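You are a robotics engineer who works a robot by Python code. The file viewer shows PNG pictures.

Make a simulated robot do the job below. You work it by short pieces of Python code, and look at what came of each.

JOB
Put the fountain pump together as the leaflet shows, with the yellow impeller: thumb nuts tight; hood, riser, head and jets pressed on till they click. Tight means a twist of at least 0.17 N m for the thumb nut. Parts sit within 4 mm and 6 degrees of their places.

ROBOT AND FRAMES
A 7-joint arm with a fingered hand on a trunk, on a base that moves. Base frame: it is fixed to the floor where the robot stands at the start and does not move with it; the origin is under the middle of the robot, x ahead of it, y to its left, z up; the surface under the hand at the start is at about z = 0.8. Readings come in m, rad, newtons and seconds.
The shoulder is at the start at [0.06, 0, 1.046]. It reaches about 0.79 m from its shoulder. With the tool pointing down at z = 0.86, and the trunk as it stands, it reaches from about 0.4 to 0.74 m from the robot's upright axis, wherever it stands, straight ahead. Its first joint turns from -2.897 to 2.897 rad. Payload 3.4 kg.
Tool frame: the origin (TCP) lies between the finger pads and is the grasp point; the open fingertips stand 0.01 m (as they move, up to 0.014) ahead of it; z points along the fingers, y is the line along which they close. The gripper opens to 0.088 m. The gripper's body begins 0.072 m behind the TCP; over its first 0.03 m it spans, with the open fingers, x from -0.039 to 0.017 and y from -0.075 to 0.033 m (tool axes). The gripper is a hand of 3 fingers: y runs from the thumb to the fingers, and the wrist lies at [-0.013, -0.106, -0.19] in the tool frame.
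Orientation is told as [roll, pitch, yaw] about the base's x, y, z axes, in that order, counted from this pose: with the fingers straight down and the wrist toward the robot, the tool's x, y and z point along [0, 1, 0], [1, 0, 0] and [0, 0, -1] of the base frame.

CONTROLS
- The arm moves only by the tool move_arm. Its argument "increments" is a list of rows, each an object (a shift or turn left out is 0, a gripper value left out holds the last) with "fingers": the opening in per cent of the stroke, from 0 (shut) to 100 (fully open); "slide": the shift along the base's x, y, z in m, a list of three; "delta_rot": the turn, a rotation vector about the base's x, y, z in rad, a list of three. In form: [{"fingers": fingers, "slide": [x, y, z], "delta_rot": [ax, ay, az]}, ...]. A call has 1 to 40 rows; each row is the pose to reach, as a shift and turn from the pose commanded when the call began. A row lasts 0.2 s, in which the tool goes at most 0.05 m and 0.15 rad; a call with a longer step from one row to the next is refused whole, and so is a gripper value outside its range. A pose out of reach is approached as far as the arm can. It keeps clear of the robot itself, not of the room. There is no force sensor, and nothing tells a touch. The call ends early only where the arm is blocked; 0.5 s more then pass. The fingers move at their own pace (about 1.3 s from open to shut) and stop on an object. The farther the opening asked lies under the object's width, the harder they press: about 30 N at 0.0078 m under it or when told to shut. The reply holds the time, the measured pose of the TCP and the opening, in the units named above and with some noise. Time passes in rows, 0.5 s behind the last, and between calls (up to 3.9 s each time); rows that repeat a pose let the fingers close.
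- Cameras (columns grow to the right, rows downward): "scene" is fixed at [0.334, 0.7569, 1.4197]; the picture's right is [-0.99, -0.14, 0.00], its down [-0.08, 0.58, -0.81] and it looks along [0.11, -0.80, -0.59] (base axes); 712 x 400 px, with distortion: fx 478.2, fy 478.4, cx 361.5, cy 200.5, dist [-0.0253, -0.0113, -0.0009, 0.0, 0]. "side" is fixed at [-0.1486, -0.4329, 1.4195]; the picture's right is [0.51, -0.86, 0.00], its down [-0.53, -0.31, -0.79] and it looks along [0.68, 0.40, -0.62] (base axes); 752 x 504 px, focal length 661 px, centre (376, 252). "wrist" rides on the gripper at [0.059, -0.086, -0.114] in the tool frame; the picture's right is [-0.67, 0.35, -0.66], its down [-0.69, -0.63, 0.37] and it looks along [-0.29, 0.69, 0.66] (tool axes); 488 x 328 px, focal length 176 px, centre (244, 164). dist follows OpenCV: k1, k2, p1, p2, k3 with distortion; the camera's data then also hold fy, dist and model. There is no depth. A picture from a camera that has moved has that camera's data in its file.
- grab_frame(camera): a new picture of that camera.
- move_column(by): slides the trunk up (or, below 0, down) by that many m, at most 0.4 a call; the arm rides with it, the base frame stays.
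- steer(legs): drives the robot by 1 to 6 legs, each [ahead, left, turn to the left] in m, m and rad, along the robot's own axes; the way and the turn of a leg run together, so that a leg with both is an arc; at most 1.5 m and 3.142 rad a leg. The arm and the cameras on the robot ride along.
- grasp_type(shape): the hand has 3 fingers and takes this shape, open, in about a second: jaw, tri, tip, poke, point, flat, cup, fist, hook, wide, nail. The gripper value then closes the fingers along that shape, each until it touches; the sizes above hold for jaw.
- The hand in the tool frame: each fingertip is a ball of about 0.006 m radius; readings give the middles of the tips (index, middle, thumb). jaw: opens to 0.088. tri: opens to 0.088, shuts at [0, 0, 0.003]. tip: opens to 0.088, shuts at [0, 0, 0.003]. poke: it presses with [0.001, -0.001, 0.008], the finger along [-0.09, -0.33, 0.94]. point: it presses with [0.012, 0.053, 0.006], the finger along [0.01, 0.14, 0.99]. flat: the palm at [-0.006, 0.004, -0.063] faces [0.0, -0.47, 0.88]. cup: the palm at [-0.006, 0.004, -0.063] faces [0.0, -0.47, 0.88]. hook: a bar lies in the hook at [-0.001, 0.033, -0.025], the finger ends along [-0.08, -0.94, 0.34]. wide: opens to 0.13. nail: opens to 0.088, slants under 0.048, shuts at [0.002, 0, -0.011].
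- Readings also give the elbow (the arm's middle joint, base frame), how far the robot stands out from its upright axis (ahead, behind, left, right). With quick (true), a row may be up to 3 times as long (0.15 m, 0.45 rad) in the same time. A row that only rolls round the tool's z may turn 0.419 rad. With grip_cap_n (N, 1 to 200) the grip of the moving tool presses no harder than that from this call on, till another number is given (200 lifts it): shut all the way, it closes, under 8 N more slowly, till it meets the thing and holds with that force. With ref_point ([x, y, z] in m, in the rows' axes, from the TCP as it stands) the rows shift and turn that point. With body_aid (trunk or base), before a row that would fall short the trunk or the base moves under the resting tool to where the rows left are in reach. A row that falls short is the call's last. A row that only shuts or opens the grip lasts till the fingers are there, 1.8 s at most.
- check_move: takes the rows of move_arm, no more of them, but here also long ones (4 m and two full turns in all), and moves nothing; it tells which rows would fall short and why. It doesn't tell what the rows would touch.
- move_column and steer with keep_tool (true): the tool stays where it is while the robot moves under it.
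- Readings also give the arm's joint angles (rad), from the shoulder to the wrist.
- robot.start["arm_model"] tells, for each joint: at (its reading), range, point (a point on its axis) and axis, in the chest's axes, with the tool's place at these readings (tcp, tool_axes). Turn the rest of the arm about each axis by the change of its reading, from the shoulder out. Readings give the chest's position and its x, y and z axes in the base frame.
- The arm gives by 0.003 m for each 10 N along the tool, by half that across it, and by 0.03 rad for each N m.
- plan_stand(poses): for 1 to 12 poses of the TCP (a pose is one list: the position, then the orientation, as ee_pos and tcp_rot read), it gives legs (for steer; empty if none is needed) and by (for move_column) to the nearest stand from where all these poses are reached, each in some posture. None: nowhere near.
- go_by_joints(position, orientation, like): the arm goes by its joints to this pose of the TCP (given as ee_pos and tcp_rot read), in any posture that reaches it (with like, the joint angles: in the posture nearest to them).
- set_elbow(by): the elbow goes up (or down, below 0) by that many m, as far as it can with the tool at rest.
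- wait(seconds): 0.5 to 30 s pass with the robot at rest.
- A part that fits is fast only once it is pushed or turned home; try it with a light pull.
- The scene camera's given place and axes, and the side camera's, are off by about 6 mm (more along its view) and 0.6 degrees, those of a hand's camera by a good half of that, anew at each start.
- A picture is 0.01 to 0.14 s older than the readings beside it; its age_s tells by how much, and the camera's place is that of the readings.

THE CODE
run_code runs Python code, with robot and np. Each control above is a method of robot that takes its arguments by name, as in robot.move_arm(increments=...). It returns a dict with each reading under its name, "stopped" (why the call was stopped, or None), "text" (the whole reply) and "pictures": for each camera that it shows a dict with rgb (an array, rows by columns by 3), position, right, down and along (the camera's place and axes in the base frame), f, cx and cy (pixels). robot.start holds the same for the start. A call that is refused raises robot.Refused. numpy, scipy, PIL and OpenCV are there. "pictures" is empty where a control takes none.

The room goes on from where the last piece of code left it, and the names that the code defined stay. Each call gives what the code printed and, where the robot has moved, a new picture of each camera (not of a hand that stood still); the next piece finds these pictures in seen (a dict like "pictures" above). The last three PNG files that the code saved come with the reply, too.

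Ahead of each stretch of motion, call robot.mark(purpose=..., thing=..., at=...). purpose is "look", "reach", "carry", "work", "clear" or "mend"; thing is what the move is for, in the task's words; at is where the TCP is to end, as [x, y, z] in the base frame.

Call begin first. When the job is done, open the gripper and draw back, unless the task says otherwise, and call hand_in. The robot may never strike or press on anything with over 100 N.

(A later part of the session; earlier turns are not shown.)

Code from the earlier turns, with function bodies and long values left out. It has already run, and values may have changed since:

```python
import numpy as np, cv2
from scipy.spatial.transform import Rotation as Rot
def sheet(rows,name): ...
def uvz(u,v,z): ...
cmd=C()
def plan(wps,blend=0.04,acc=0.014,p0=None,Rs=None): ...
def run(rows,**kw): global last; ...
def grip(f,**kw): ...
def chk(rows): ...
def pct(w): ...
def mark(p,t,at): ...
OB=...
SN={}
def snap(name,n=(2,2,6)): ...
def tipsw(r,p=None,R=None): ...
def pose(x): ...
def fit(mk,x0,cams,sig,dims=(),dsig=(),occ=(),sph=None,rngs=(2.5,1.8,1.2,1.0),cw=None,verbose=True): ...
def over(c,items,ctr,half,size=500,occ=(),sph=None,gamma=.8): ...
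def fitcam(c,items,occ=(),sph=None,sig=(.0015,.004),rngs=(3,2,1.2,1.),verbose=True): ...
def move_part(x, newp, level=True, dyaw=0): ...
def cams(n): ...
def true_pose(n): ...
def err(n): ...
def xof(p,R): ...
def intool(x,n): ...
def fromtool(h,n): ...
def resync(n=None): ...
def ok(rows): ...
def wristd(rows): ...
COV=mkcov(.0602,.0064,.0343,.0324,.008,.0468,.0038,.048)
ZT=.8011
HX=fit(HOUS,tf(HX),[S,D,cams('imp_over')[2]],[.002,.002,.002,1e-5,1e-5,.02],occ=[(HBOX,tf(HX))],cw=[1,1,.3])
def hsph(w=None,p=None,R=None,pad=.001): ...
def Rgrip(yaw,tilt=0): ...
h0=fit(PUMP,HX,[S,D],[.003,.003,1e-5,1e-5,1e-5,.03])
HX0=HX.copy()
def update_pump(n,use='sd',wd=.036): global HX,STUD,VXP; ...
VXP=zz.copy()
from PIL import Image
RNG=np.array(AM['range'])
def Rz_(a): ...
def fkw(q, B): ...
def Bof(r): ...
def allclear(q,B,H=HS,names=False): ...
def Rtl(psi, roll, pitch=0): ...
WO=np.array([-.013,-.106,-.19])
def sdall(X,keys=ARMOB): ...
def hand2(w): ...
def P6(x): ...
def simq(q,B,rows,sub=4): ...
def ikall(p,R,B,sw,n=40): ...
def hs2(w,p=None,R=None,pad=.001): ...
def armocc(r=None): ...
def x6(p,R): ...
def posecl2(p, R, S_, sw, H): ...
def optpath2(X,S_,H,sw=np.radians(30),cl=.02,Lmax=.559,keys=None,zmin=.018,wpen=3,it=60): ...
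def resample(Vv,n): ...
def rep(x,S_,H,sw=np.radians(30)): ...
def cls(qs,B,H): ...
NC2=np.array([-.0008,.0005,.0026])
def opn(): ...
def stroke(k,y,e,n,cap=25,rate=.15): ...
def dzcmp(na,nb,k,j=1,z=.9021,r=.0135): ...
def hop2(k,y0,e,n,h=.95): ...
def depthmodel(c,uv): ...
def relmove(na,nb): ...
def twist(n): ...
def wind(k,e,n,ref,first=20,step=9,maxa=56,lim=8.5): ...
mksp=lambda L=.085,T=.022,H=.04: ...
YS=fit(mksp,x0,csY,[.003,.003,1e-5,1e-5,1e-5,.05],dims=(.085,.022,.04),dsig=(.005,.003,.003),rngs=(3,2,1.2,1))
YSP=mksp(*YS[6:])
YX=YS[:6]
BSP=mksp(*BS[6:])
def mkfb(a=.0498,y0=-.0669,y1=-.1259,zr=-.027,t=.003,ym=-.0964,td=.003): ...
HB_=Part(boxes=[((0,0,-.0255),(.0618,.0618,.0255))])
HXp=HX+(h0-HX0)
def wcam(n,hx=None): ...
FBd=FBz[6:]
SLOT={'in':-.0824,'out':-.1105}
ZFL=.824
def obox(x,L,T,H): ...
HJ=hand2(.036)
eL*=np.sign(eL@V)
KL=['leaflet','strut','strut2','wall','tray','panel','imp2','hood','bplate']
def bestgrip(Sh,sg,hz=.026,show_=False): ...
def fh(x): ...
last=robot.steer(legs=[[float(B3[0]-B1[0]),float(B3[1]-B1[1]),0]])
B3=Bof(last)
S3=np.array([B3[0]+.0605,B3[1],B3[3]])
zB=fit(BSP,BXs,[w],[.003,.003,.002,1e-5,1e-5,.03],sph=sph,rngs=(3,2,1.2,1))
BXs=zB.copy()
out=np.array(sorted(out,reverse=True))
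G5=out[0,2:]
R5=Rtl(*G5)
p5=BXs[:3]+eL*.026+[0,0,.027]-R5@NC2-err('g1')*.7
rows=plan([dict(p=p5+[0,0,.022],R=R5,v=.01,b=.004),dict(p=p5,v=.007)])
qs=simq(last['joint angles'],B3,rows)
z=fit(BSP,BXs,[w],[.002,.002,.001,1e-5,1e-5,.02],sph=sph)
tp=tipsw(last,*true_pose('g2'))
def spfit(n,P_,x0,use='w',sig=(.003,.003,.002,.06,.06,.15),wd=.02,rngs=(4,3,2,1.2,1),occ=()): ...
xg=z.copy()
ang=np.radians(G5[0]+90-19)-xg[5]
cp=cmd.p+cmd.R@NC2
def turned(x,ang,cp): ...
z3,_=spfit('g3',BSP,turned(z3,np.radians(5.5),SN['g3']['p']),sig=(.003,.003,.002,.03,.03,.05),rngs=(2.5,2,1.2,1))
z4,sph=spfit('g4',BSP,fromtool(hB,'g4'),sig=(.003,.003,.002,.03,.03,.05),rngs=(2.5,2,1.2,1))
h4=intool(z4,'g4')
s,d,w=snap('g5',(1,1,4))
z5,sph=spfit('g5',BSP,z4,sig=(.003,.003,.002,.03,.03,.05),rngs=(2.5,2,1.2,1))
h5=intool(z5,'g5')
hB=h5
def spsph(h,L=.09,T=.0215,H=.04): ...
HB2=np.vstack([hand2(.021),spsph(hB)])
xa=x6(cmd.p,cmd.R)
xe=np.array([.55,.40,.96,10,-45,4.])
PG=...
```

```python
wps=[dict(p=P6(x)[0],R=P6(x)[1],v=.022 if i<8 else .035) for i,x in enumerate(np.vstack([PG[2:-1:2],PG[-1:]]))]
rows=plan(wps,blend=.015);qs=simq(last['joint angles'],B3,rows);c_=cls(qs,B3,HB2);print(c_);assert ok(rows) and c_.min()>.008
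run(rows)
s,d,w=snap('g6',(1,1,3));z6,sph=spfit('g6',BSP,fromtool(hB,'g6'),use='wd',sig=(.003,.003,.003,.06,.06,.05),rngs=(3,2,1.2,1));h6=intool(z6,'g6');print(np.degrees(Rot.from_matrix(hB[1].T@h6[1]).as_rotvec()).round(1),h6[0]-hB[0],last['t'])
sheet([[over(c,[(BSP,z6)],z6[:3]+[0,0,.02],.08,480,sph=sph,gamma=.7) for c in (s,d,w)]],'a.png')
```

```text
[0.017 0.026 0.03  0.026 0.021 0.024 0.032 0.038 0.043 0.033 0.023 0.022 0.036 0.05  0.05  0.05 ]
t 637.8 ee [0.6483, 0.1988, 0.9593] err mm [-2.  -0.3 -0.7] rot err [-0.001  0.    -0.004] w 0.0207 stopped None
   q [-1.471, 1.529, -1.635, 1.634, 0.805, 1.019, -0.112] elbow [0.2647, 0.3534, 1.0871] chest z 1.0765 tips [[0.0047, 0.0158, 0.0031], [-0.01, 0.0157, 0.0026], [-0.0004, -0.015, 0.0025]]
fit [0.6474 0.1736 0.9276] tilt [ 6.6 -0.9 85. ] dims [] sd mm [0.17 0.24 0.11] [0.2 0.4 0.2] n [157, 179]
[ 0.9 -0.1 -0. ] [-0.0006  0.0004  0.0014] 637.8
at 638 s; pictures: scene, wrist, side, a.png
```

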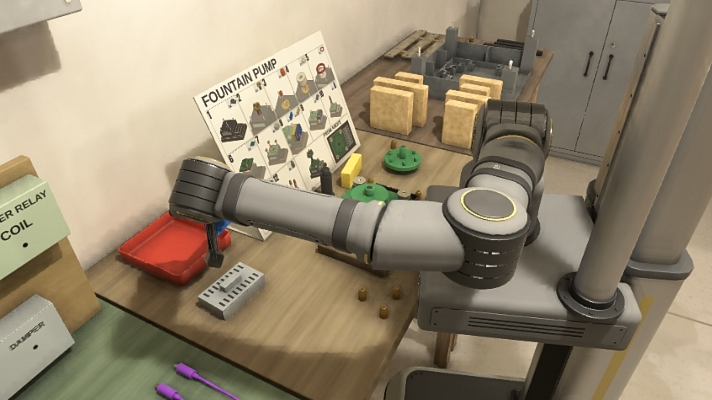

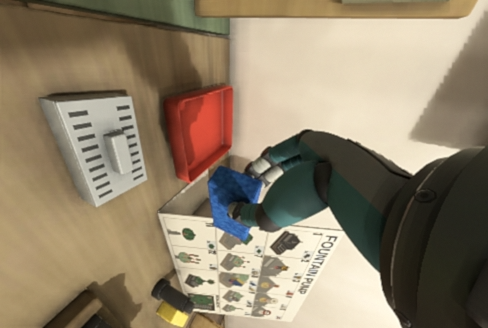

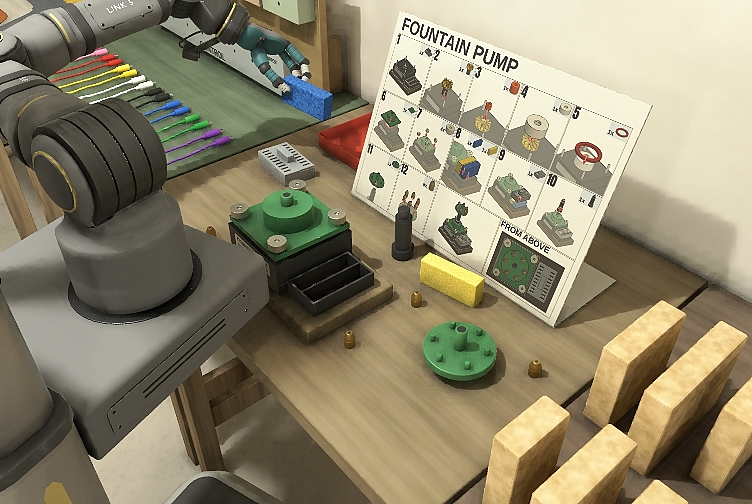

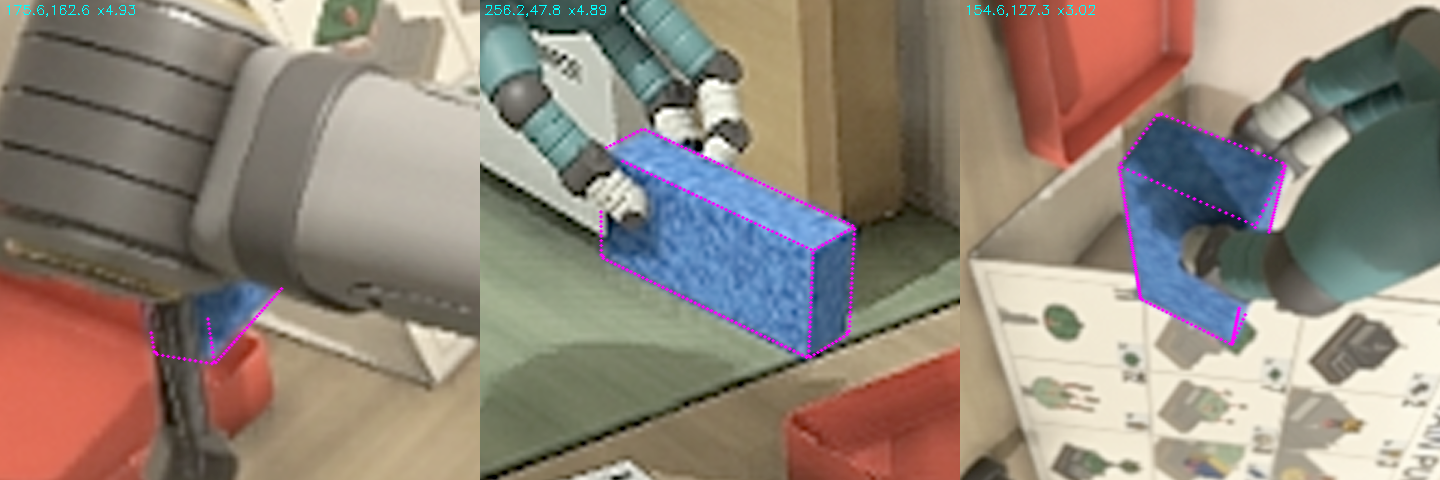

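```python
hB=(h6[0]*.5+hB[0]*.5,h6[1])
def toolfor(held,pos,Robj):
    R=Robj@held[1].T;return np.array(pos)-R@held[0],R
def slotpose(k,z,flip=False): return np.r_[(HXp[:3]+pose(HXp)[1]@[0,SLOT[k],0])[:2],z],Rz_(HXp[5]+(np.pi if flip else 0))
ph,Rh=toolfor(hB,*slotpose('out',.853,True));print(x6(ph,Rh))
B4=B3+[-.155,0,0,0];S4=S3+[-.155,0,0];p0=cmd.p+[-.155,0,0]
OB['ysp']=obox(YX,*YS[6:])
wps=[dict(p=[.43,.06,.985],R=Rtl(55,-50,4),b=.05),dict(p=ph+[0,-.01,.075],R=Rh,b=.03),dict(p=ph,v=.015)]
rows=plan(wps,p0=p0,Rs=cmd.R);pe=ph-[0,0,.022];r2=[(pe,Rh,None)];qs=simq(last['joint angles'],B4,rows+r2)
print([round(np.linalg.norm(p+R@WO-S4),3) for p,R,_ in rows[::3]+r2]);print(np.minimum(qs-RNG[:,0],RNG[:,1]-qs).min(0).round(2))
for q in qs[::3]: print(q.round(2),fkw(q,B4)[2][3].round(2),allclear(q,B4,HB2,True))
print(qs[-1].round(2),allclear(qs[-1],B4,hand2(.021),True),allclear(qs[-1],B4,hand2(.03),True))
print(((pe+np.array(last['fingertips'])@Rh.T-HXp[:3])@pose(HXp)[1]+[0,0,.875]).round(4))
```

```text
[  0.3553   0.071    0.881   84.1156 -51.7197   3.7169]
[np.float64(0.431), np.float64(0.328), np.float64(0.228), np.float64(0.205), np.float64(0.23), np.float64(0.231), np.float64(0.239)]
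[ 0.19  0.55 -0.81 -0.14  1.31  0.97  1.72]
[-1.51  1.51 -1.63  1.69  0.82  0.97 -0.17] [0.1  0.35 1.09] ({'pump': (np.float64(0.048), 67), 'nozzle': (np.float64(0.047), 67)}, np.float64(0.1193))
[-1.71  1.2  -1.57  2.18  0.96  0.43 -0.76] [0.05 0.34 1.17] ({'pump': (np.float64(0.045), 67), 'nozzle': (np.float64(0.016), 69)}, np.float64(0.1322))
[-2.26  0.24 -2.2   2.59  0.41 -0.26 -1.25] [0.04 0.15 1.33] ({'nozzle': (np.float64(0.018), 69)}, np.float64(0.1449))
[-2.59  0.13 -3.25  2.67 -1.31 -0.69 -0.48] [0.05 0.09 1.34] ({'pump': (np.float64(0.045), 79), 'nozzle': (np.float64(0.026), 79)}, np.float64(0.129))
[-2.47 -0.11 -3.38  2.58 -1.52 -0.94 -0.63] [0.09 0.05 1.33] ({'pump': (np.float64(0.044), 22), 'nozzle': (np.float64(0.036), 26)}, np.float64(0.0976))
[-2.46 -0.31 -3.36  2.57 -1.35 -0.99 -0.86] [0.13 0.02 1.31] ({'pump': (np.float64(0.006), 26), 'nozzle': (np.float64(0.026), 38)}, np.float64(0.0538))
[-2.46 -0.45 -3.34  2.54 -1.26 -1.04 -0.98] ({'pump': (np.float64(0.004), 26), 'nozzle': (np.float64(0.026), 38)}, np.float64(0.0449)) ({'pump': (np.float64(0.001), 26), 'nozzle': (np.float64(0.024), 38)}, np.float64(0.0446))
[[-0.0268 -0.0953  0.8523]
 [-0.018  -0.0953  0.8642]
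 [-0.0266 -0.1258  0.8587]]
at 638 s; pictures: none, as the robot has not moved
```

```python
B4=np.array([-.05,.11,0,B3[3]]);S4=np.array([B4[0]+.0605,B4[1],B4[3]]);qn=np.array(last['joint angles']);print(fkw(qn,B4)[0])
pj=ph+[0,-.012,.105];r2=plan([dict(p=ph+[0,0,.03],b=.02,v=.03),dict(p=ph,v=.015)],p0=pj,Rs=Rh)+[(pe,Rh,None)]
print([round(np.linalg.norm(p+R@WO-S4),3) for p,R,_ in r2[::2]])
cand=[]
for sw in (-30,-15,0,15):
    for q in ikall(pj,Rh,B4,sw,16):
        qs=simq(q,B4,r2);lim=np.minimum(qs-RNG[:,0],RNG[:,1]-qs).min();path=[qn+(q-qn)*t for t in np.linspace(0,1,25)];zs=[fkw(x,B4)[0][2] for x in path]
        cand.append((np.abs(q-qn).max(),sw,q));print(sw,q.round(2),qs[-1].round(2),'lim',round(lim,2),'travel',np.abs(q-qn).max().round(2),'clear',cls(path,B4,HB2).min(),'z',np.round([min(zs),max(zs)],3))
```

```text
[0.4558 0.2092 0.9579]
[np.float64(0.27), np.float64(0.262), np.float64(0.263), np.float64(0.266)]
-30 [-0.64  0.5  -1.57  2.41 -1.41 -1.32 -0.3 ] [-0.19  0.85 -0.96  2.41 -0.99 -1.46 -0.65] lim 0.11 travel 2.34 clear 0.03 z [0.958 1.116]
-15 [-0.61  0.25 -1.49  2.41 -1.54 -1.1  -0.32] [-0.12  0.78 -0.89  2.41 -1.04 -1.4  -0.69] lim 0.11 travel 2.34 clear 0.029 z [0.958 1.102]
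0 [ 0.75  0.02 -0.09  2.41 -1.67 -0.89 -0.32] [ 0.75  0.5  -0.06  2.41 -1.25 -0.94 -0.91] lim 0.11 travel 2.47 clear -0.036 z [0.863 0.986]
0 [1.09 0.03 0.25 2.41 1.47 0.88 2.83] [1.06 0.51 0.25 2.41 1.84 0.82 2.18] lim 0.11 travel 2.94 clear -0.058 z [0.8   0.986]
0 [-1.57 -0.03 -2.4   2.41  1.46  0.86  2.83] [-1.67 -0.62 -2.5   2.41  1.78  0.61  2.11] lim 0.06 travel 2.94 clear 0.047 z [0.958 1.144]
0 [ 1.19  0.03  0.36  2.41 -1.68 -0.88 -0.31] [ 1.16  0.53  0.34  2.41 -1.31 -0.78 -0.98] lim 0.11 travel 2.66 clear -0.029 z [0.814 0.986]
0 [ 0.02  0.04 -0.82  2.41 -1.65 -0.91 -0.32] [ 0.14  0.62 -0.64  2.41 -1.13 -1.22 -0.79] lim 0.11 travel 2.46 clear 0.014 z [0.953 1.003]
15 [-0.85 -0.25 -1.65  2.41  1.3   0.67  2.88] [-1.26 -0.94 -2.12  2.41  1.67  0.24  1.97] lim 0.11 travel 3.0 clear 0.038 z [0.958 1.042]
at 638 s; pictures: none, as the robot has not moved
```

```python
mark('carry','blue sponge',ph)
last=robot.steer(legs=[[float(B4[0]-B3[0]),float(B4[1]-B3[1]),0]]);print(last['stopped'],last['robot x, y, heading'],last['ee_pos'])
s,d,w=snap('g7');resync('g7');B4=Bof(last);S4=np.array([B4[0]+.0605,B4[1],B4[3]]);print(B4)
z7,sph=spfit('g7',BSP,fromtool(hB,'g7'),use='wd',sig=(.003,.003,.003,.06,.06,.05),rngs=(3,2,1.2,1));h7=intool(z7,'g7');print(np.degrees(Rot.from_matrix(hB[1].T@h7[1]).as_rotvec()).round(1),h7[0]-hB[0]);hB=h7
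update_pump('g7',wd=.021);HXp=HX+(h0-HX0)
ph,Rh=toolfor(hB,*slotpose('out',.853,True));pe=ph-[0,0,.022]
for mid,pm in ((45,[.43,.07,.99]),(35,[.43,.06,.99]),(60,[.45,.05,.99])):
    rows=plan([dict(p=pm,R=Rtl(mid,-50,4),b=.05),dict(p=ph+[0,-.008,.075],R=Rh,b=.03),dict(p=ph,v=.015)]);qs=simq(last['joint angles'],B4,rows+[(pe,Rh,None)])
    print(wristd(rows),np.minimum(qs-RNG[:,0],RNG[:,1]-qs).min(0).round(2),qs[-1].round(2),cls(qs,B4,HB2)[:-3].min(),np.abs(np.diff(qs,axis=0)).max().round(2),chk(rows+[(pe,Rh,None)])[:120])
```

```text
None [-0.0575, 0.1079, -0.002] [0.4525, 0.2104, 0.9592]
[-0.0526  0.1126  0.0001  1.0759]
fit [0.45   0.1867 0.9284] tilt [ 6.6  0.3 84.4] dims [] sd mm [0.14 0.21 0.1 ] [0.1 0.3 0.2] n [193, 184]
[ 1.2  0.2 -0.7] [-0.0005 -0.0006  0.0008]
pump moved [0.  0.1] 0.09 total [-1.3 -2.3] 0.45
(np.float64(0.236), np.float64(0.43)) [ 0.74  0.54 -0.19  0.01  1.3   1.05  1.64] [-1.92 -0.56 -2.76  2.38 -1.38 -0.76 -0.94] 0.009 0.77 every row is in reach
fingertips at the last pose, as now bent (base frame): [[0.364, -0.036, 0.852], [0.373, -0.038, 0.
(np.float64(0.234), np.float64(0.428)) [ 0.82  0.55 -0.14  0.    1.29  1.06  1.62] [-1.87 -0.57 -2.7   2.38 -1.39 -0.73 -0.95] 0.008 0.63 every row is in reach
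fingertips at the last pose, as now bent (base frame): [[0.364, -0.036, 0.852], [0.373, -0.038, 0.
(np.float64(0.255), np.float64(0.432)) [1.28 0.54 0.94 0.08 1.48 0.63 1.62] [-0.03  0.76 -0.83  2.38 -1.08 -1.38 -0.7 ] 0.008 0.73 every row is in reach
fingertips at the last pose, as now bent (base frame): [[0.364, -0.036, 0.852], [0.373, -0.038, 0.
at 640 s; pictures: scene, wrist, side
```

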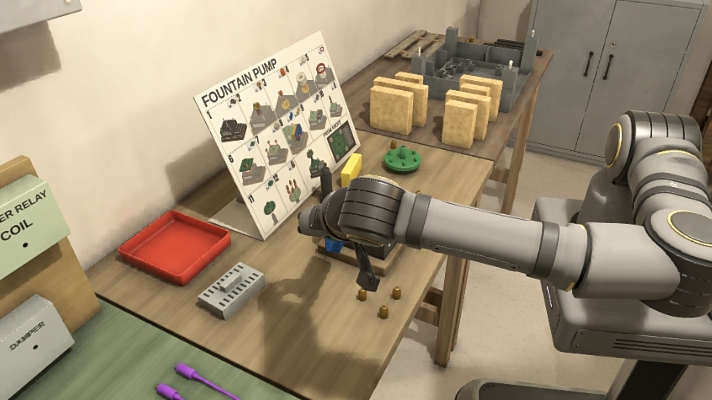

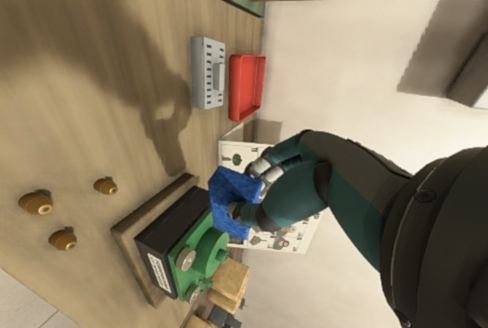

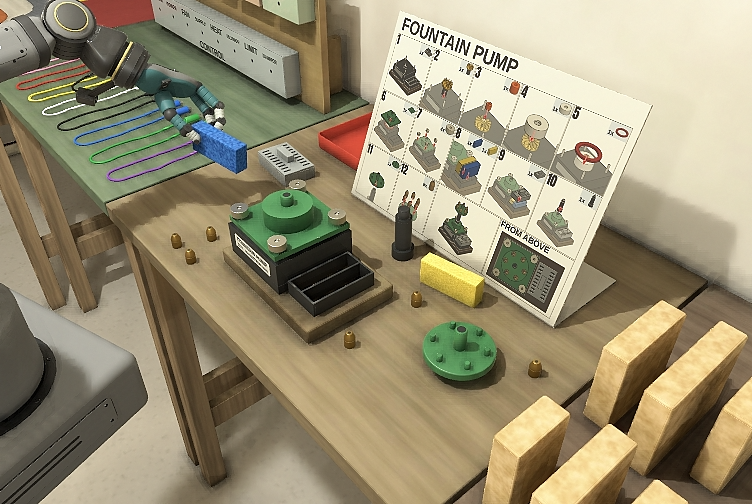

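```python
rows=plan([dict(p=[.475,.06,1.0],R=Rtl(62,-50,4),b=.05,v=.035),dict(p=ph+[.008,-.01,.08],R=Rh,b=.03,v=.03),dict(p=ph,v=.015)]);qs=simq(last['joint angles'],B4,rows+[(pe,Rh,None)])
print(len(rows),wristd(rows),np.minimum(qs-RNG[:,0],RNG[:,1]-qs).min(0).round(2),qs[-1].round(2),cls(qs,B4,HB2),np.abs(np.diff(qs,axis=0)).max().round(2));assert ok(rows+[(pe,Rh,None)])
run(rows)
FB=mkfb(*FBd)
def boxlook(n,P_,held,k,wd=.021,use='sdw',extra=()):
    s,d,w=snap(n);print('err',(err(n)*1e3).round(1));sph=np.vstack([hsph(wd),armocc()[:-4]]);x0=fromtool(held,n)
    w2=fitcam(w,[(FB,HXp),(COV,VXP)]+list(extra),[(P_,x0),(HB_,HXp)],hsph(wd),sig=(.0012,.003));SN[n]['w2']=w2
    z=fit(P_,x0,[c for c,j in zip((s,d,w2),'sdw') if j in use],[.002,.002,.002,.03,.03,.03],sph=sph,occ=[(FB,HXp),(HB_,HXp),(COV,VXP)]+list(extra),rngs=(3,2,1.2,1))
    Rp=pose(HXp)[1];print('local mm',(((z[:3]-HXp[:3])@Rp-[0,SLOT[k],-.875])*1e3).round(1),'yaw',round((np.degrees(z[5]-HXp[5])+90)%180-90,1),'tilt',np.degrees(Rp.T@np.r_[z[3:5],0])[:2].round(1))
    ctr=HXp[:3]+Rp@[0,-.096,-.015];sheet([[over(c,[(P_,z),(FB,HXp)],ctr,.07,480,sph=sph,occ=[(HB_,HXp),(COV,VXP)]+list(extra),gamma=.65) for c in (s,d,w2)]],'a.png');return z
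z=boxlook('g8',BSP,hB,'out')
```

```text
21 (np.float64(0.268), np.float64(0.433)) [1.31 0.54 0.94 0.14 1.41 0.75 1.6 ] [ 0.14  0.65 -0.66  2.38 -1.15 -1.26 -0.76] [0.047 0.038 0.024 0.018 0.023 0.027 0.031 0.032 0.034 0.032 0.026 0.02  0.02  0.035 0.039 0.037 0.034 0.029 0.018 0.007 0.004 0.004] 0.62
t 644.6 ee [0.3594, -0.0496, 0.8804] err mm [ 1.  -1.1 -0.7] rot err [-0.001  0.001  0.001] w 0.0208 stopped None
   q [0.159, 0.534, -0.651, 2.405, -1.225, -1.182, -0.716] elbow [0.1594, 0.0674, 1.2874] chest z 1.077 tips [[0.0047, 0.0158, 0.0031], [-0.0096, 0.0157, 0.0033], [-0.0004, -0.015, 0.0025]]
err [ 0.9 -0.5 -0.5]
cam [-0.9  0.8  0.3 -1.8 -1.4 -2.4] n 347 med px 0.3
fit [ 0.385  -0.0608  0.8518] tilt [ -1.    0.8 158.3] dims [] sd mm [0.23 0.13 0.11] [0.2 0.2 0.1] n [68, 181, 193]
local mm [  0.8  -2.8 851.8] yaw -1.7 tilt [-1.3  0.4]
at 645 s; pictures: scene, wrist, side, a.png
```

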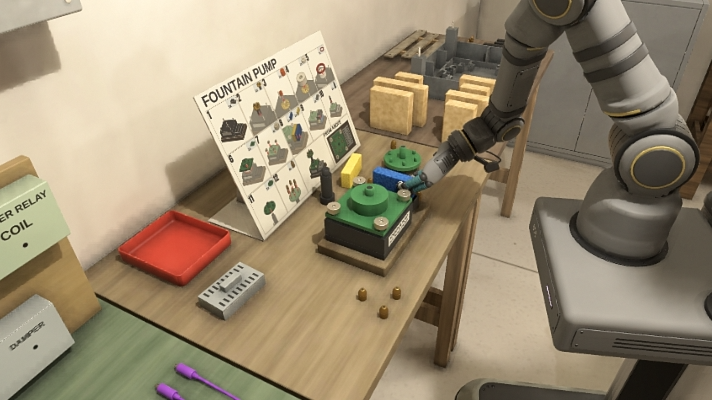

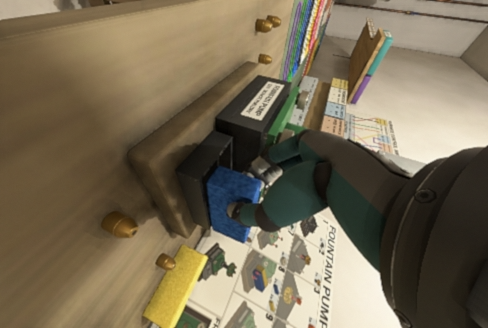

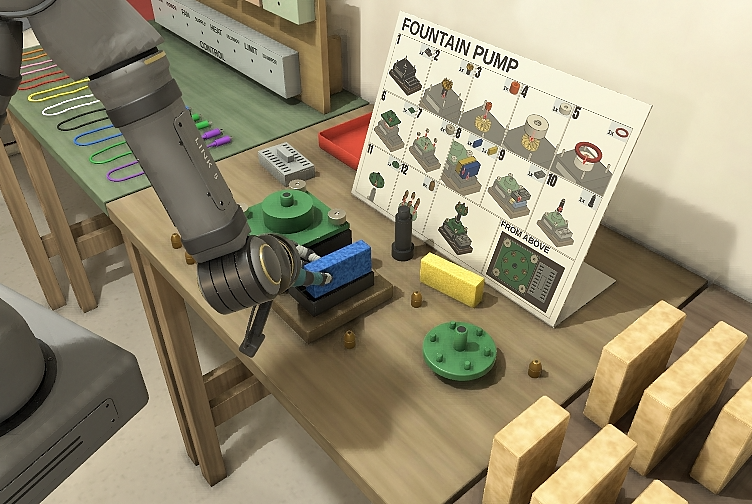

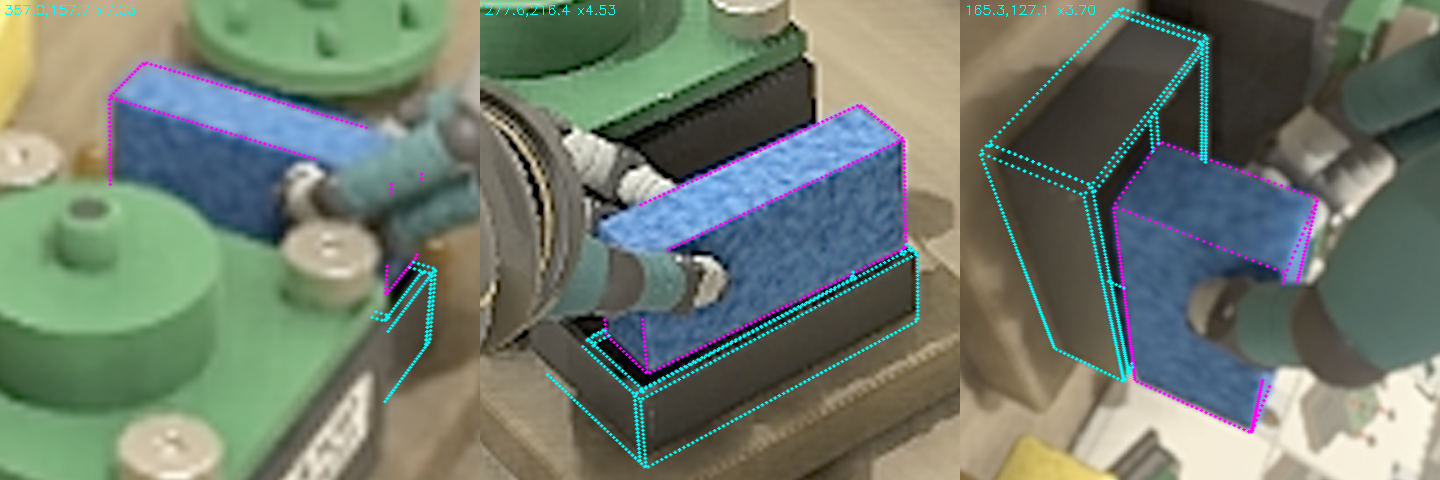

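```python
def corr(z,pos,yaw):
    dy=(yaw-z[5]+np.pi/2)%np.pi-np.pi/2;return move_part(z,pos,dyaw=dy)
pos,_=slotpose('out',.851);pn,Rn=corr(z,pos,HXp[5]);pe=pn-[0,0,.017]
rows=plan([dict(p=pn,R=Rn,v=.002,b=.0005),dict(p=pe,v=.005)]);assert ok(rows);hB=intool(z,'g8')
mark('carry','blue sponge',pe);run(rows)
z=boxlook('g9',BSP,hB,'out');print(((tipsw(last,*true_pose('g9'))-HXp[:3])@pose(HXp)[1]+[0,0,.875]).round(4))
```

```text
t 646.9 ee [0.3591, -0.0482, 0.8646] err mm [ 1.2 -1.3  1.4] rot err [-0.003  0.003  0.002] w 0.0207 stopped None
   q [0.204, 0.63, -0.616, 2.368, -1.211, -1.258, -0.759] elbow [0.1771, 0.0531, 1.2692] chest z 1.077 tips [[0.0047, 0.0158, 0.0031], [-0.0096, 0.0157, 0.0033], [-0.0004, -0.015, 0.0025]]
err [ 1.  -0.9  0.8]
cam [-0.5  0.6  0.3 -0.4 -1.4 -1.9] n 220 med px 0.42
fit [ 0.3856 -0.0578  0.8356] tilt [  0.7  -0.2 159.8] dims [] sd mm [0.34 0.29 0.12] [0.4 0.3 0.2] n [57, 107, 89]
local mm [  0.4   0.2 835.6] yaw -0.2 tilt [0.7 0.1]
[[-0.028  -0.0943  0.858 ]
 [-0.019  -0.0946  0.8691]
 [-0.0265 -0.1251  0.8631]]
at 647 s; pictures: scene, wrist, side, a.png
```

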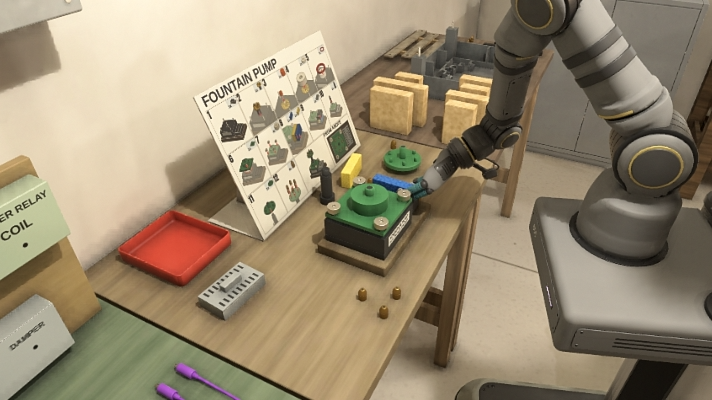

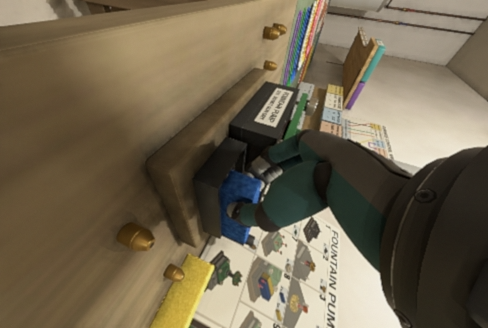

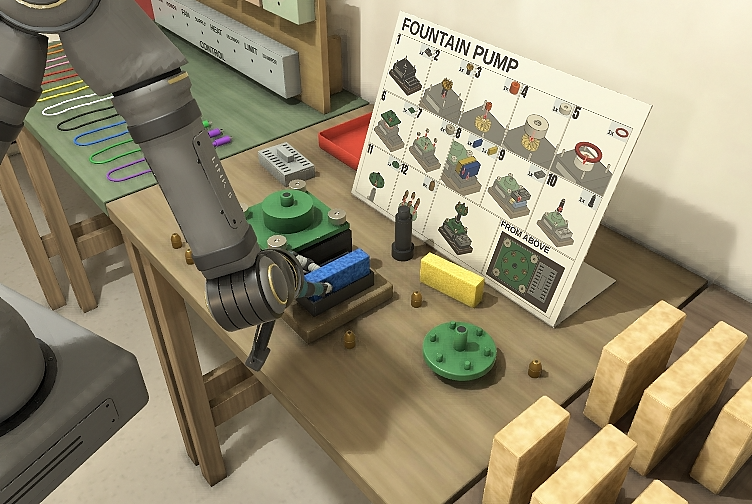

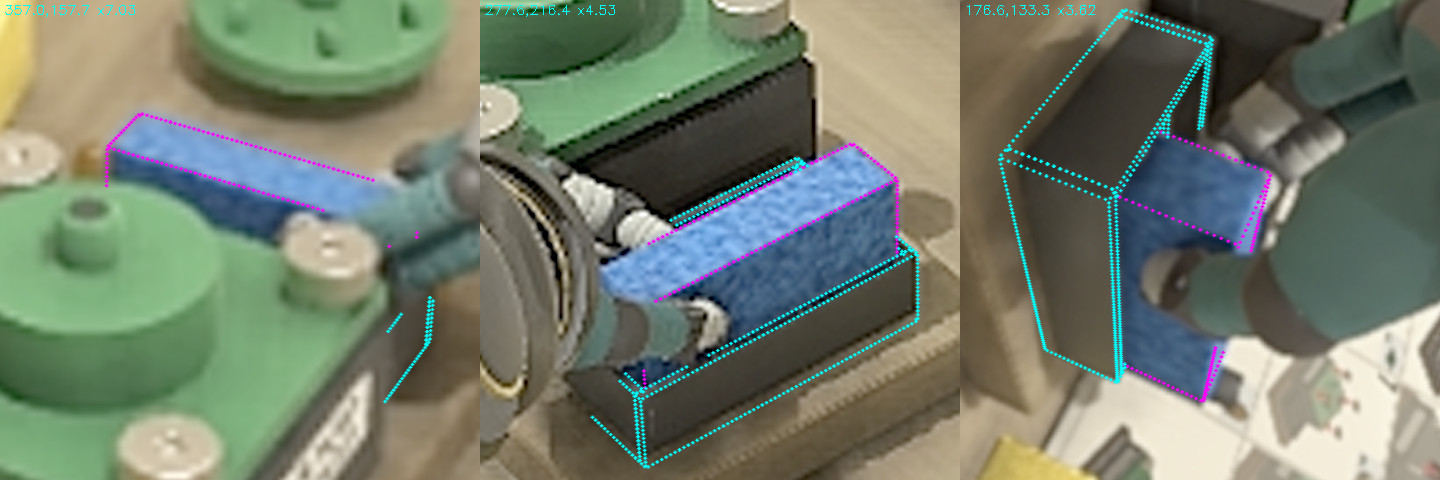

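```python
Rp=pose(HXp)[1];p1=cmd.p-[0,0,.0035]
mark('clear','blue sponge',p1+[-.02,0,.05])
run([(cmd.p-[0,0,.002],cmd.R,None),(p1,cmd.R,None),(p1,cmd.R,None)]);run([(p1+Rp@[0,-.001,0],cmd.R,pct(.029))])
RY_=Rgrip(np.degrees(YX[5]),2);pgY=YX[:3]+[0,0,.031]-RY_@np.array([-.001,0,0.])
rows=plan([dict(p=cmd.p+Rp@[-.012,-.003,.035],v=.02,b=.015),dict(p=[.41,-.12,.925],R=Rtl(95,-22,3),f=100,b=.04),dict(p=pgY+[0,0,.05],R=RY_)])
qs=simq(last['joint angles'],B4,rows);print(wristd(rows),qs[-1].round(2),cls(qs,B4,hand2(.03))[:4],cls(qs,B4,hand2(.088))[4:]);assert ok(rows)
mark('reach','yellow sponge',pgY);run(rows)
last=robot.grasp_type(shape='wide');print(last['gripper_width'],last['fingertips'])
s,d,w=snap('h0');sph=np.vstack([hsph(.12),armocc()[:-4]])
BF=fit(BSP,np.r_[slotpose('out',ZFL)[0],0,0,HXp[5]],[s,d],[.002,.002,.003,.03,.03,.03],sph=sph,occ=[(FB,HXp),(HB_,HXp),(COV,VXP)]);print(((BF[:3]-HXp[:3])@Rp+[0,0,.875]).round(4))
zY=fit(YSP,YX,[w],[.002,.002,.002,1e-5,1e-5,.02],sph=hsph(.12));print(err('h0'))
for f in (100,82,72,60): print(f,robot.check_move(increments=[dict(fingers=f)])['text'][-120:])
```

```text
t 647.7 ee [0.3565, -0.0478, 0.8602] err mm [-1.4 -0.9  0.5] rot err [-0.003  0.003  0.002] w 0.0207 stopped None
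   q [0.209, 0.642, -0.609, 2.367, -1.203, -1.264, -0.768] elbow [0.1792, 0.0557, 1.2674] chest z 1.077 tips [[0.0047, 0.0158, 0.0031], [-0.0096, 0.0157, 0.0033], [-0.0004, -0.016, 0.0022]]
t 649.0 ee [0.358, -0.0481, 0.8592] err mm [ 0.5 -0.2 -0.5] rot err [-0.003  0.003  0.002] w 0.0295 stopped None
   q [0.211, 0.644, -0.609, 2.365, -1.203, -1.265, -0.768] elbow [0.1776, 0.054, 1.2662] chest z 1.077 tips [[0.0047, 0.0196, 0.0033], [-0.0094, 0.0199, 0.0035], [0.0003, -0.0208, 0.0021]]
(np.float64(0.269), np.float64(0.619)) [  4.    -2.07 -13.06  -4.06 -11.95   2.79   0.92] [0.003 0.008 0.02  0.033] [0.028 0.041 0.05  0.048 0.035 0.034 0.029 0.05 ]
would fall short: row 10, 11, 12 (row 10: the arm is stretched; short by 0.009 m and 0.035 rad; no clear posture reaches the last pose from here; it does with the base 0.071 m ahead and -0.071 to the left; it does with the tool turned by [-0.419, -0.314, 0.017] rad about the base axes; with body_aid the robot looks for a place from which the rows are in reach)
fingertips at the last pose, as now bent (base frame): [[0.492, -0.154, 0.878], [0.506, -0.155, 0.878], [0.492, -0.195, 0.88]]
Traceback (most recent call last):
  File "code166", line 6, in <module>
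    qs=simq(last['joint angles'],B4,rows);print(wristd(rows),qs[-1].round(2),cls(qs,B4,hand2(.03))[:4],cls(qs,B4,hand2(.088))[4:]);assert ok(rows)
                                                                                                                                          ~~^^^^^^
AssertionError
at 649 s; pictures: scene, wrist, side
```

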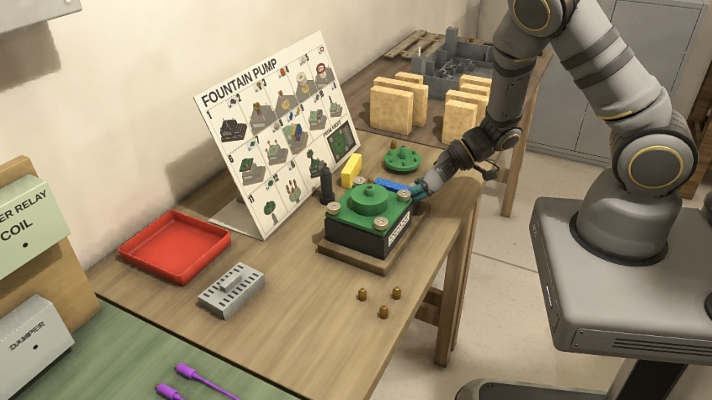

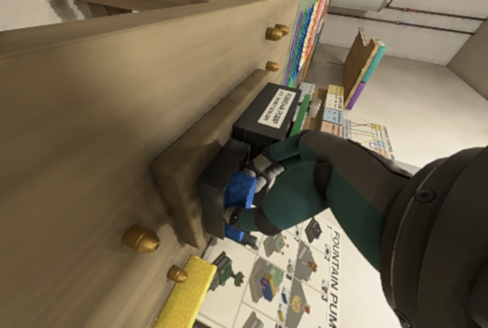

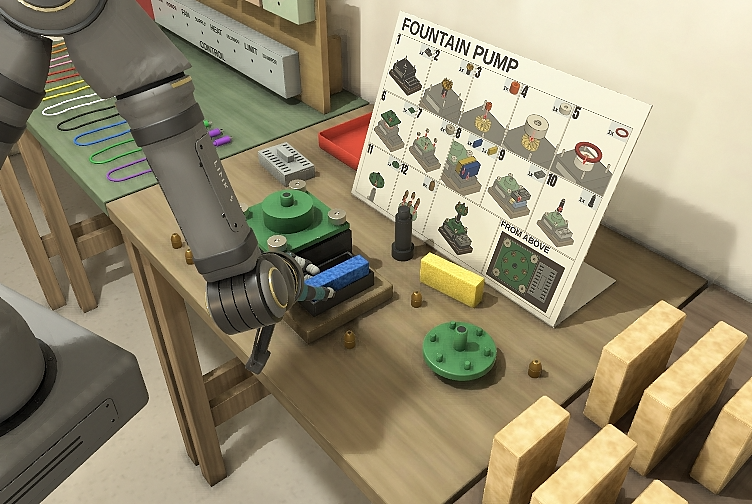

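```python
yY=np.degrees(YX[5])-180;RY_=Rgrip(yY,2);pgY=YX[:3]+[0,0,.031]-RY_@np.array([-.001,0,0.]);HW=hand2(.088)
for mids in ([(50,-35),(-10,-10)],[(45,-15),(-15,0)],[(40,-45),(-25,-25)]):
    rows=plan([dict(p=cmd.p+Rp@[-.012,-.003,.04],v=.02,b=.015),dict(p=[.40,-.09,.955],R=Rtl(mids[0][0],mids[0][1],3),f=100,b=.04),dict(p=[.45,-.14,.945],R=Rtl(mids[1][0],mids[1][1],3),b=.04),dict(p=pgY+[0,0,.055],R=RY_)])
    r2=[(pgY,RY_,None),(pgY+[0,0,.06],RY_,None)];pS_,RS_=slotpose('in',.90);r2+=[(np.array([.44,-.1,.93]),Rgrip(-55,2),None),(pS_,Rgrip(-20,2),None),(pS_-[0,0,.045],Rgrip(-20,2),None)]
    qs=simq(last['joint angles'],B4,rows+r2,sub=6);print(len(rows),wristd(rows+r2),qs[len(rows)].round(2),qs[-1].round(2),np.minimum(qs-RNG[:,0],RNG[:,1]-qs).min(0).round(2),np.abs(np.diff(qs[:len(rows)],axis=0)).max().round(2),cls(qs[4:len(rows)],B4,HW).min(),chk(rows+r2)[:100])
```

```text
28 (np.float64(0.263), np.float64(0.525)) [-0.22  1.57 -1.39  1.08 -2.18 -1.05  4.18] [-0.39  0.57 -0.84  2.23 -1.17 -0.37  1.38] [ 2.22  0.49  1.12  0.13  0.64  0.75 -1.17] 0.34 0.015 every row is in reach
fingertips at the last pose, as now bent (base frame): [[0.416, -0.035, 0.851]
28 (np.float64(0.266), np.float64(0.525)) [-0.22  1.56 -1.37  1.08 -2.2  -1.04  4.18] [-0.3   0.53 -0.74  2.23 -1.14 -0.32  1.31] [ 2.23  0.5   1.14  0.13  0.62  0.75 -1.18] 0.3 0.016 would fall short: row 22, 23, 24, 25, 26, 27, 28, 29, 30, 31 (row 22: joint 7 at its end (1 is at th
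28 (np.float64(0.252), np.float64(0.525)) [-0.2   1.5  -1.29  1.08  0.84  1.    1.07] [ 0.01  0.43 -0.4   2.23  2.19  0.19 -2.13] [2.21 0.56 1.22 0.08 0.68 0.75 0.87] 0.27 0.012 every row is in reach
fingertips at the last pose, as now bent (base frame): [[0.416, -0.035, 0.851]
at 649 s; pictures: scene, wrist, side
```

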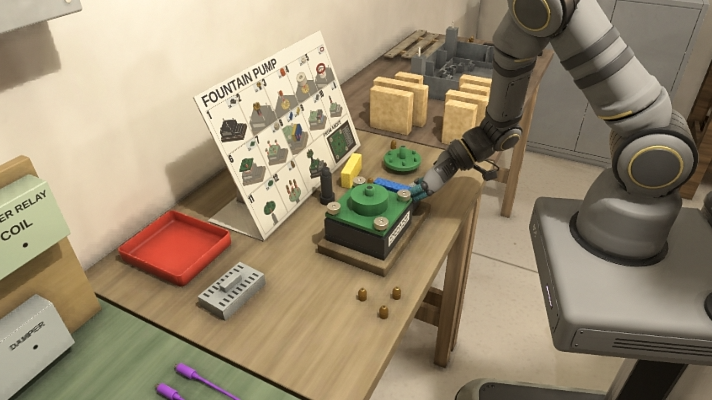

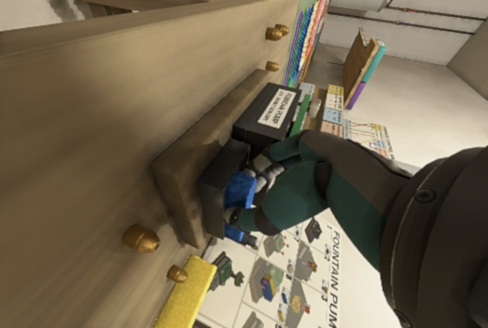

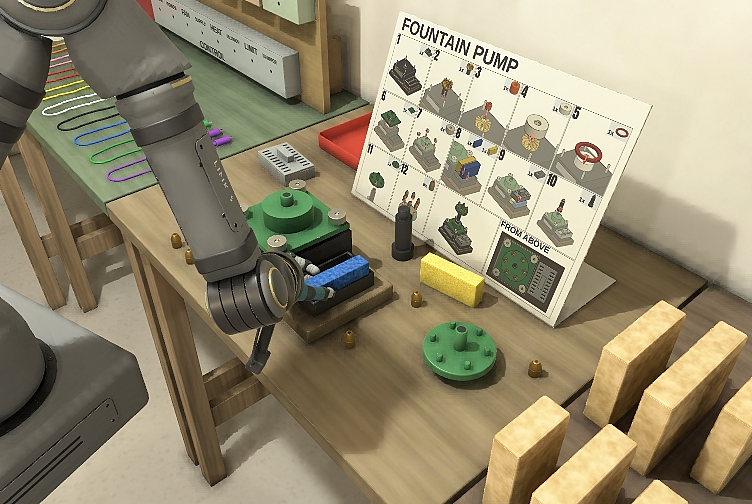

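```python
import inspect
print(pgY, YX)
print(ok(rows), wristd(rows))
mark('clear','blue sponge',[.40,-.09,.955])
rows=plan([dict(p=cmd.p+Rp@[-.012,-.003,.04],v=.02,b=.015),dict(p=[.40,-.09,.955],R=Rtl(40,-45,3),f=100,b=.04),dict(p=[.45,-.14,.945],R=Rtl(-25,-25,3),b=.04),dict(p=pgY+[0,0,.055],R=RY_)])
print(len(rows), ok(rows))
print(rows[0], rows[-1])
```

```text
[ 0.4959 -0.1732  0.8321] [ 0.495  -0.1731  0.8011 -0.     -0.      1.4333]
True (np.float64(0.252), np.float64(0.522))
28 True
(array([ 0.3539, -0.0475,  0.8716]), array([[-0.5787,  0.3817,  0.7207],
       [ 0.2203,  0.924 , -0.3125],
       [-0.7853, -0.022 , -0.6188]]), None) (array([ 0.4959, -0.1732,  0.8871]), array([[ 0.9906, -0.137 ,  0.0048],
       [-0.1371, -0.99  ,  0.0346],
       [-0.    , -0.0349, -0.9994]]), None)
at 649 s; pictures: scene, wrist, side
```

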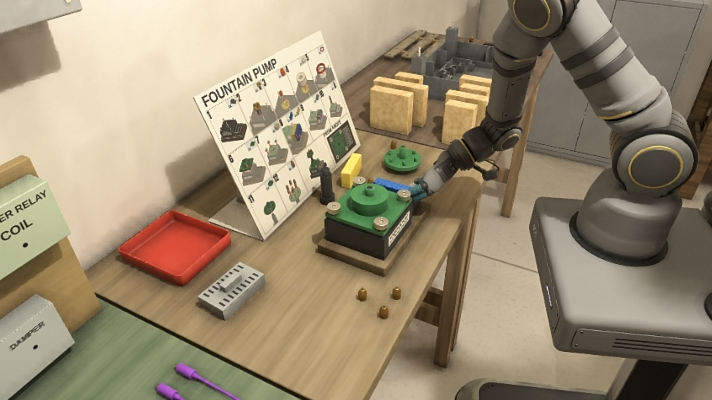

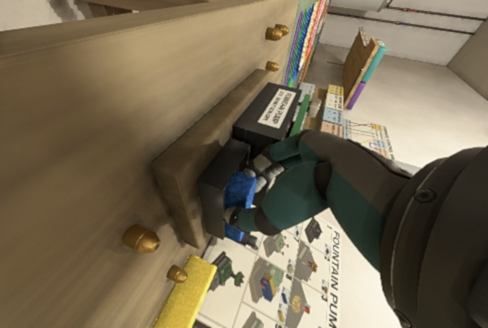

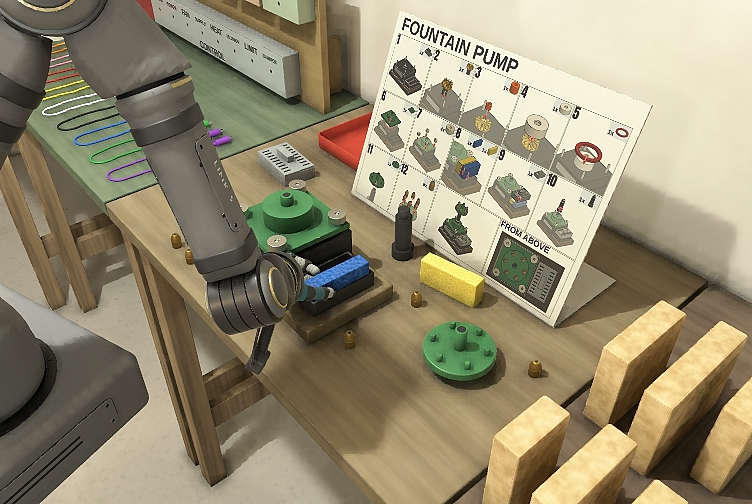

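```python
last=run(rows)
print(last['text'][:700])
s,d,w=snap('y0')
print(err('y0'))
```

```text
t 655.0 ee [0.4968, -0.1737, 0.8875] err mm [ 0.9 -0.5  0.4] rot err [0.006 0.    0.005] w 0.0821 stopped None
   q [-0.222, 1.403, -1.339, 1.101, 0.803, 1.079, 1.021] elbow [0.269, 0.1324, 1.1143] chest z 1.0755 tips [[0.0047, 0.0484, 0.0036], [-0.0091, 0.0503, 0.0028], [-0.0007, -0.0496, 0.0017]]
t: 655.0
ee_pos: [0.4968, -0.1737, 0.8875]
tcp_rot: [-0.001, 0.041, -1.703]
gripper_width: 0.0821
shape: jaw
fingertips: [[0.0047, 0.0484, 0.0036], [-0.0091, 0.0503, 0.0028], [-0.0007, -0.0496, 0.0017]]
joint angles: [-0.222, 1.403, -1.339, 1.101, 0.803, 1.079, 1.021]
elbow: [0.269, 0.1324, 1.1143]
joints allow a turn about the tool's z of: [0.349, -2.443]
trunk travel left (down, up): [-0.549, 0.041]
robot x, y, heading: [-0.0574, 0.1078, -0.002]
stands out: [0.639, 0.263, 0.267, 0.348]
chest position: [-0.0517, 0.1089, 1.0755]
chest axes: [[1.0, 0.0, -0.0002], [0.0, 1.0, -0.0003], [0.0002, 0.0003, 1.0]]
[0.0012 0.0002 0.0007]
at 655 s; pictures: scene, wrist, side
```

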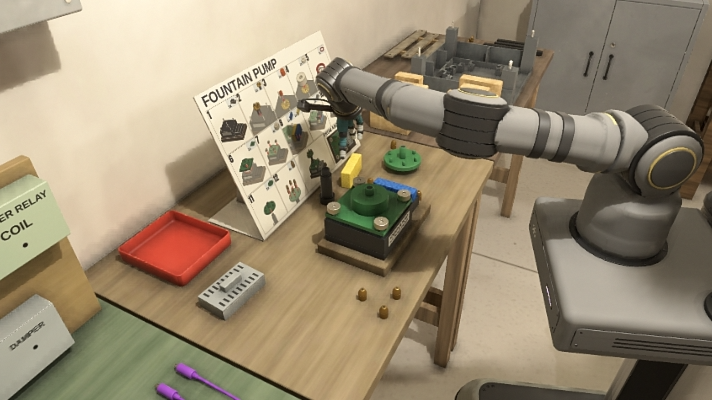

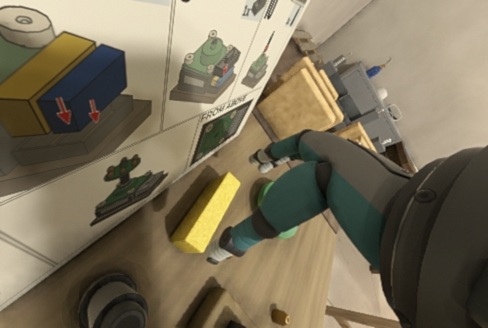

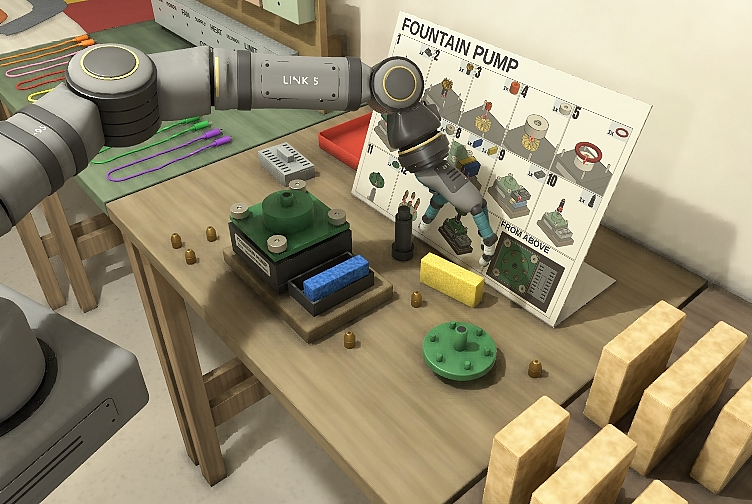

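```python
print(slotpose('out',ZFL), slotpose('in',ZFL))
x0=xof(*slotpose('out',ZFL)) if isinstance(slotpose('out',ZFL),tuple) else slotpose('out',ZFL)
r=fit(BSP,x0,[s,d],[.002,.002,.005,.05,.05,.03],occ=[(FB,HXp),(HB_,HXp)],rngs=(4,3,2,1.2,1))
print(r)
```

```text
(array([ 0.3852, -0.0579,  0.824 ]), array([[ 0.9396,  0.3422,  0.    ],
       [-0.3422,  0.9396,  0.    ],
       [ 0.    ,  0.    ,  1.    ]])) (array([ 0.3948, -0.0315,  0.824 ]), array([[ 0.9396,  0.3422,  0.    ],
       [-0.3422,  0.9396,  0.    ],
       [ 0.    ,  0.    ,  1.    ]]))
fit [ 0.384  -0.058   0.8265] tilt [  0.6   0.5 -20.5] dims [] sd mm [0.36 0.4  0.17] [0.6 0.4 0.3] n [79, 138]
[ 0.384  -0.058   0.8265  0.0111  0.0093 -0.3573]
at 655 s; pictures: none, as the robot has not moved
```

```python
BX=r.copy()
yx=fit(YSP,YX,[s,d,w],[.002,.002,.0003,.003,.003,.03],sph=hs2(0.0821),rngs=(4,3,2,1.2,1))
print(yx)
print(BSP.boxes, YSP.boxes, FB.boxes)
sheet([[over(c,[(BSP,BX),(FB,HXp)],BX[:3]+[0,0,.02],.075) for c in (s,d)],[over(c,[(YSP,yx)],yx[:3]+[0,0,.02],.075) for c in (d,w)]],'a.png')
```

```text
fit [ 0.4944 -0.1733  0.8017] tilt [ 0.  -0.1 82.4] dims [] sd mm [0.11 0.1  0.1 ] [0.1 0.1 0.1] n [121, 207, 197]
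[ 0.4944 -0.1733  0.8017  0.     -0.0025  1.4377]
[((0, 0, np.float64(0.019988620975371973)), (np.float64(0.04547559930328615), np.float64(0.01064598379152392), np.float64(0.019988620975371973)))] [((0, 0, np.float64(0.019684956059872378)), (np.float64(0.04497798300369644), np.float64(0.010872984462144136), np.float64(0.019684956059872378)))] [((0, np.float64(-0.06841171577868149), np.float64(-0.04070939245736524)), (np.float64(0.04996193376686584), np.float64(0.0014671725354189738), np.float64(0.01329060754263476))), ((0, np.float64(-0.12435468007370051), np.float64(-0.04070939245736524)), (np.float64(0.04996193376686584), np.float64(0.0014671725354189738), np.float64(0.01329060754263476))), ((0, np.float64(-0.09651855740587045), np.float64(-0.04070939245736524)), (np.float64(0.0470275886960279), np.float64(0.001500197503114312), np.float64(0.01329060754263476))), ((np.float64(0.048494761231446866), np.float64(-0.096383197926191), np.float64(-0.04070939245736524)), (np.float64(0.0014671725354189738), np.float64(0.026504309612090538), np.float64(0.01329060754263476))), ((np.float64(-0.048494761231446866), np.float64(-0.096383197926191), np.float64(-0.04070939245736524)), (np.float64(0.0014671725354189738), np.float64(0.026504309612090538), np.float64(0.01329060754263476)))]
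at 655 s; pictures: a.png
```

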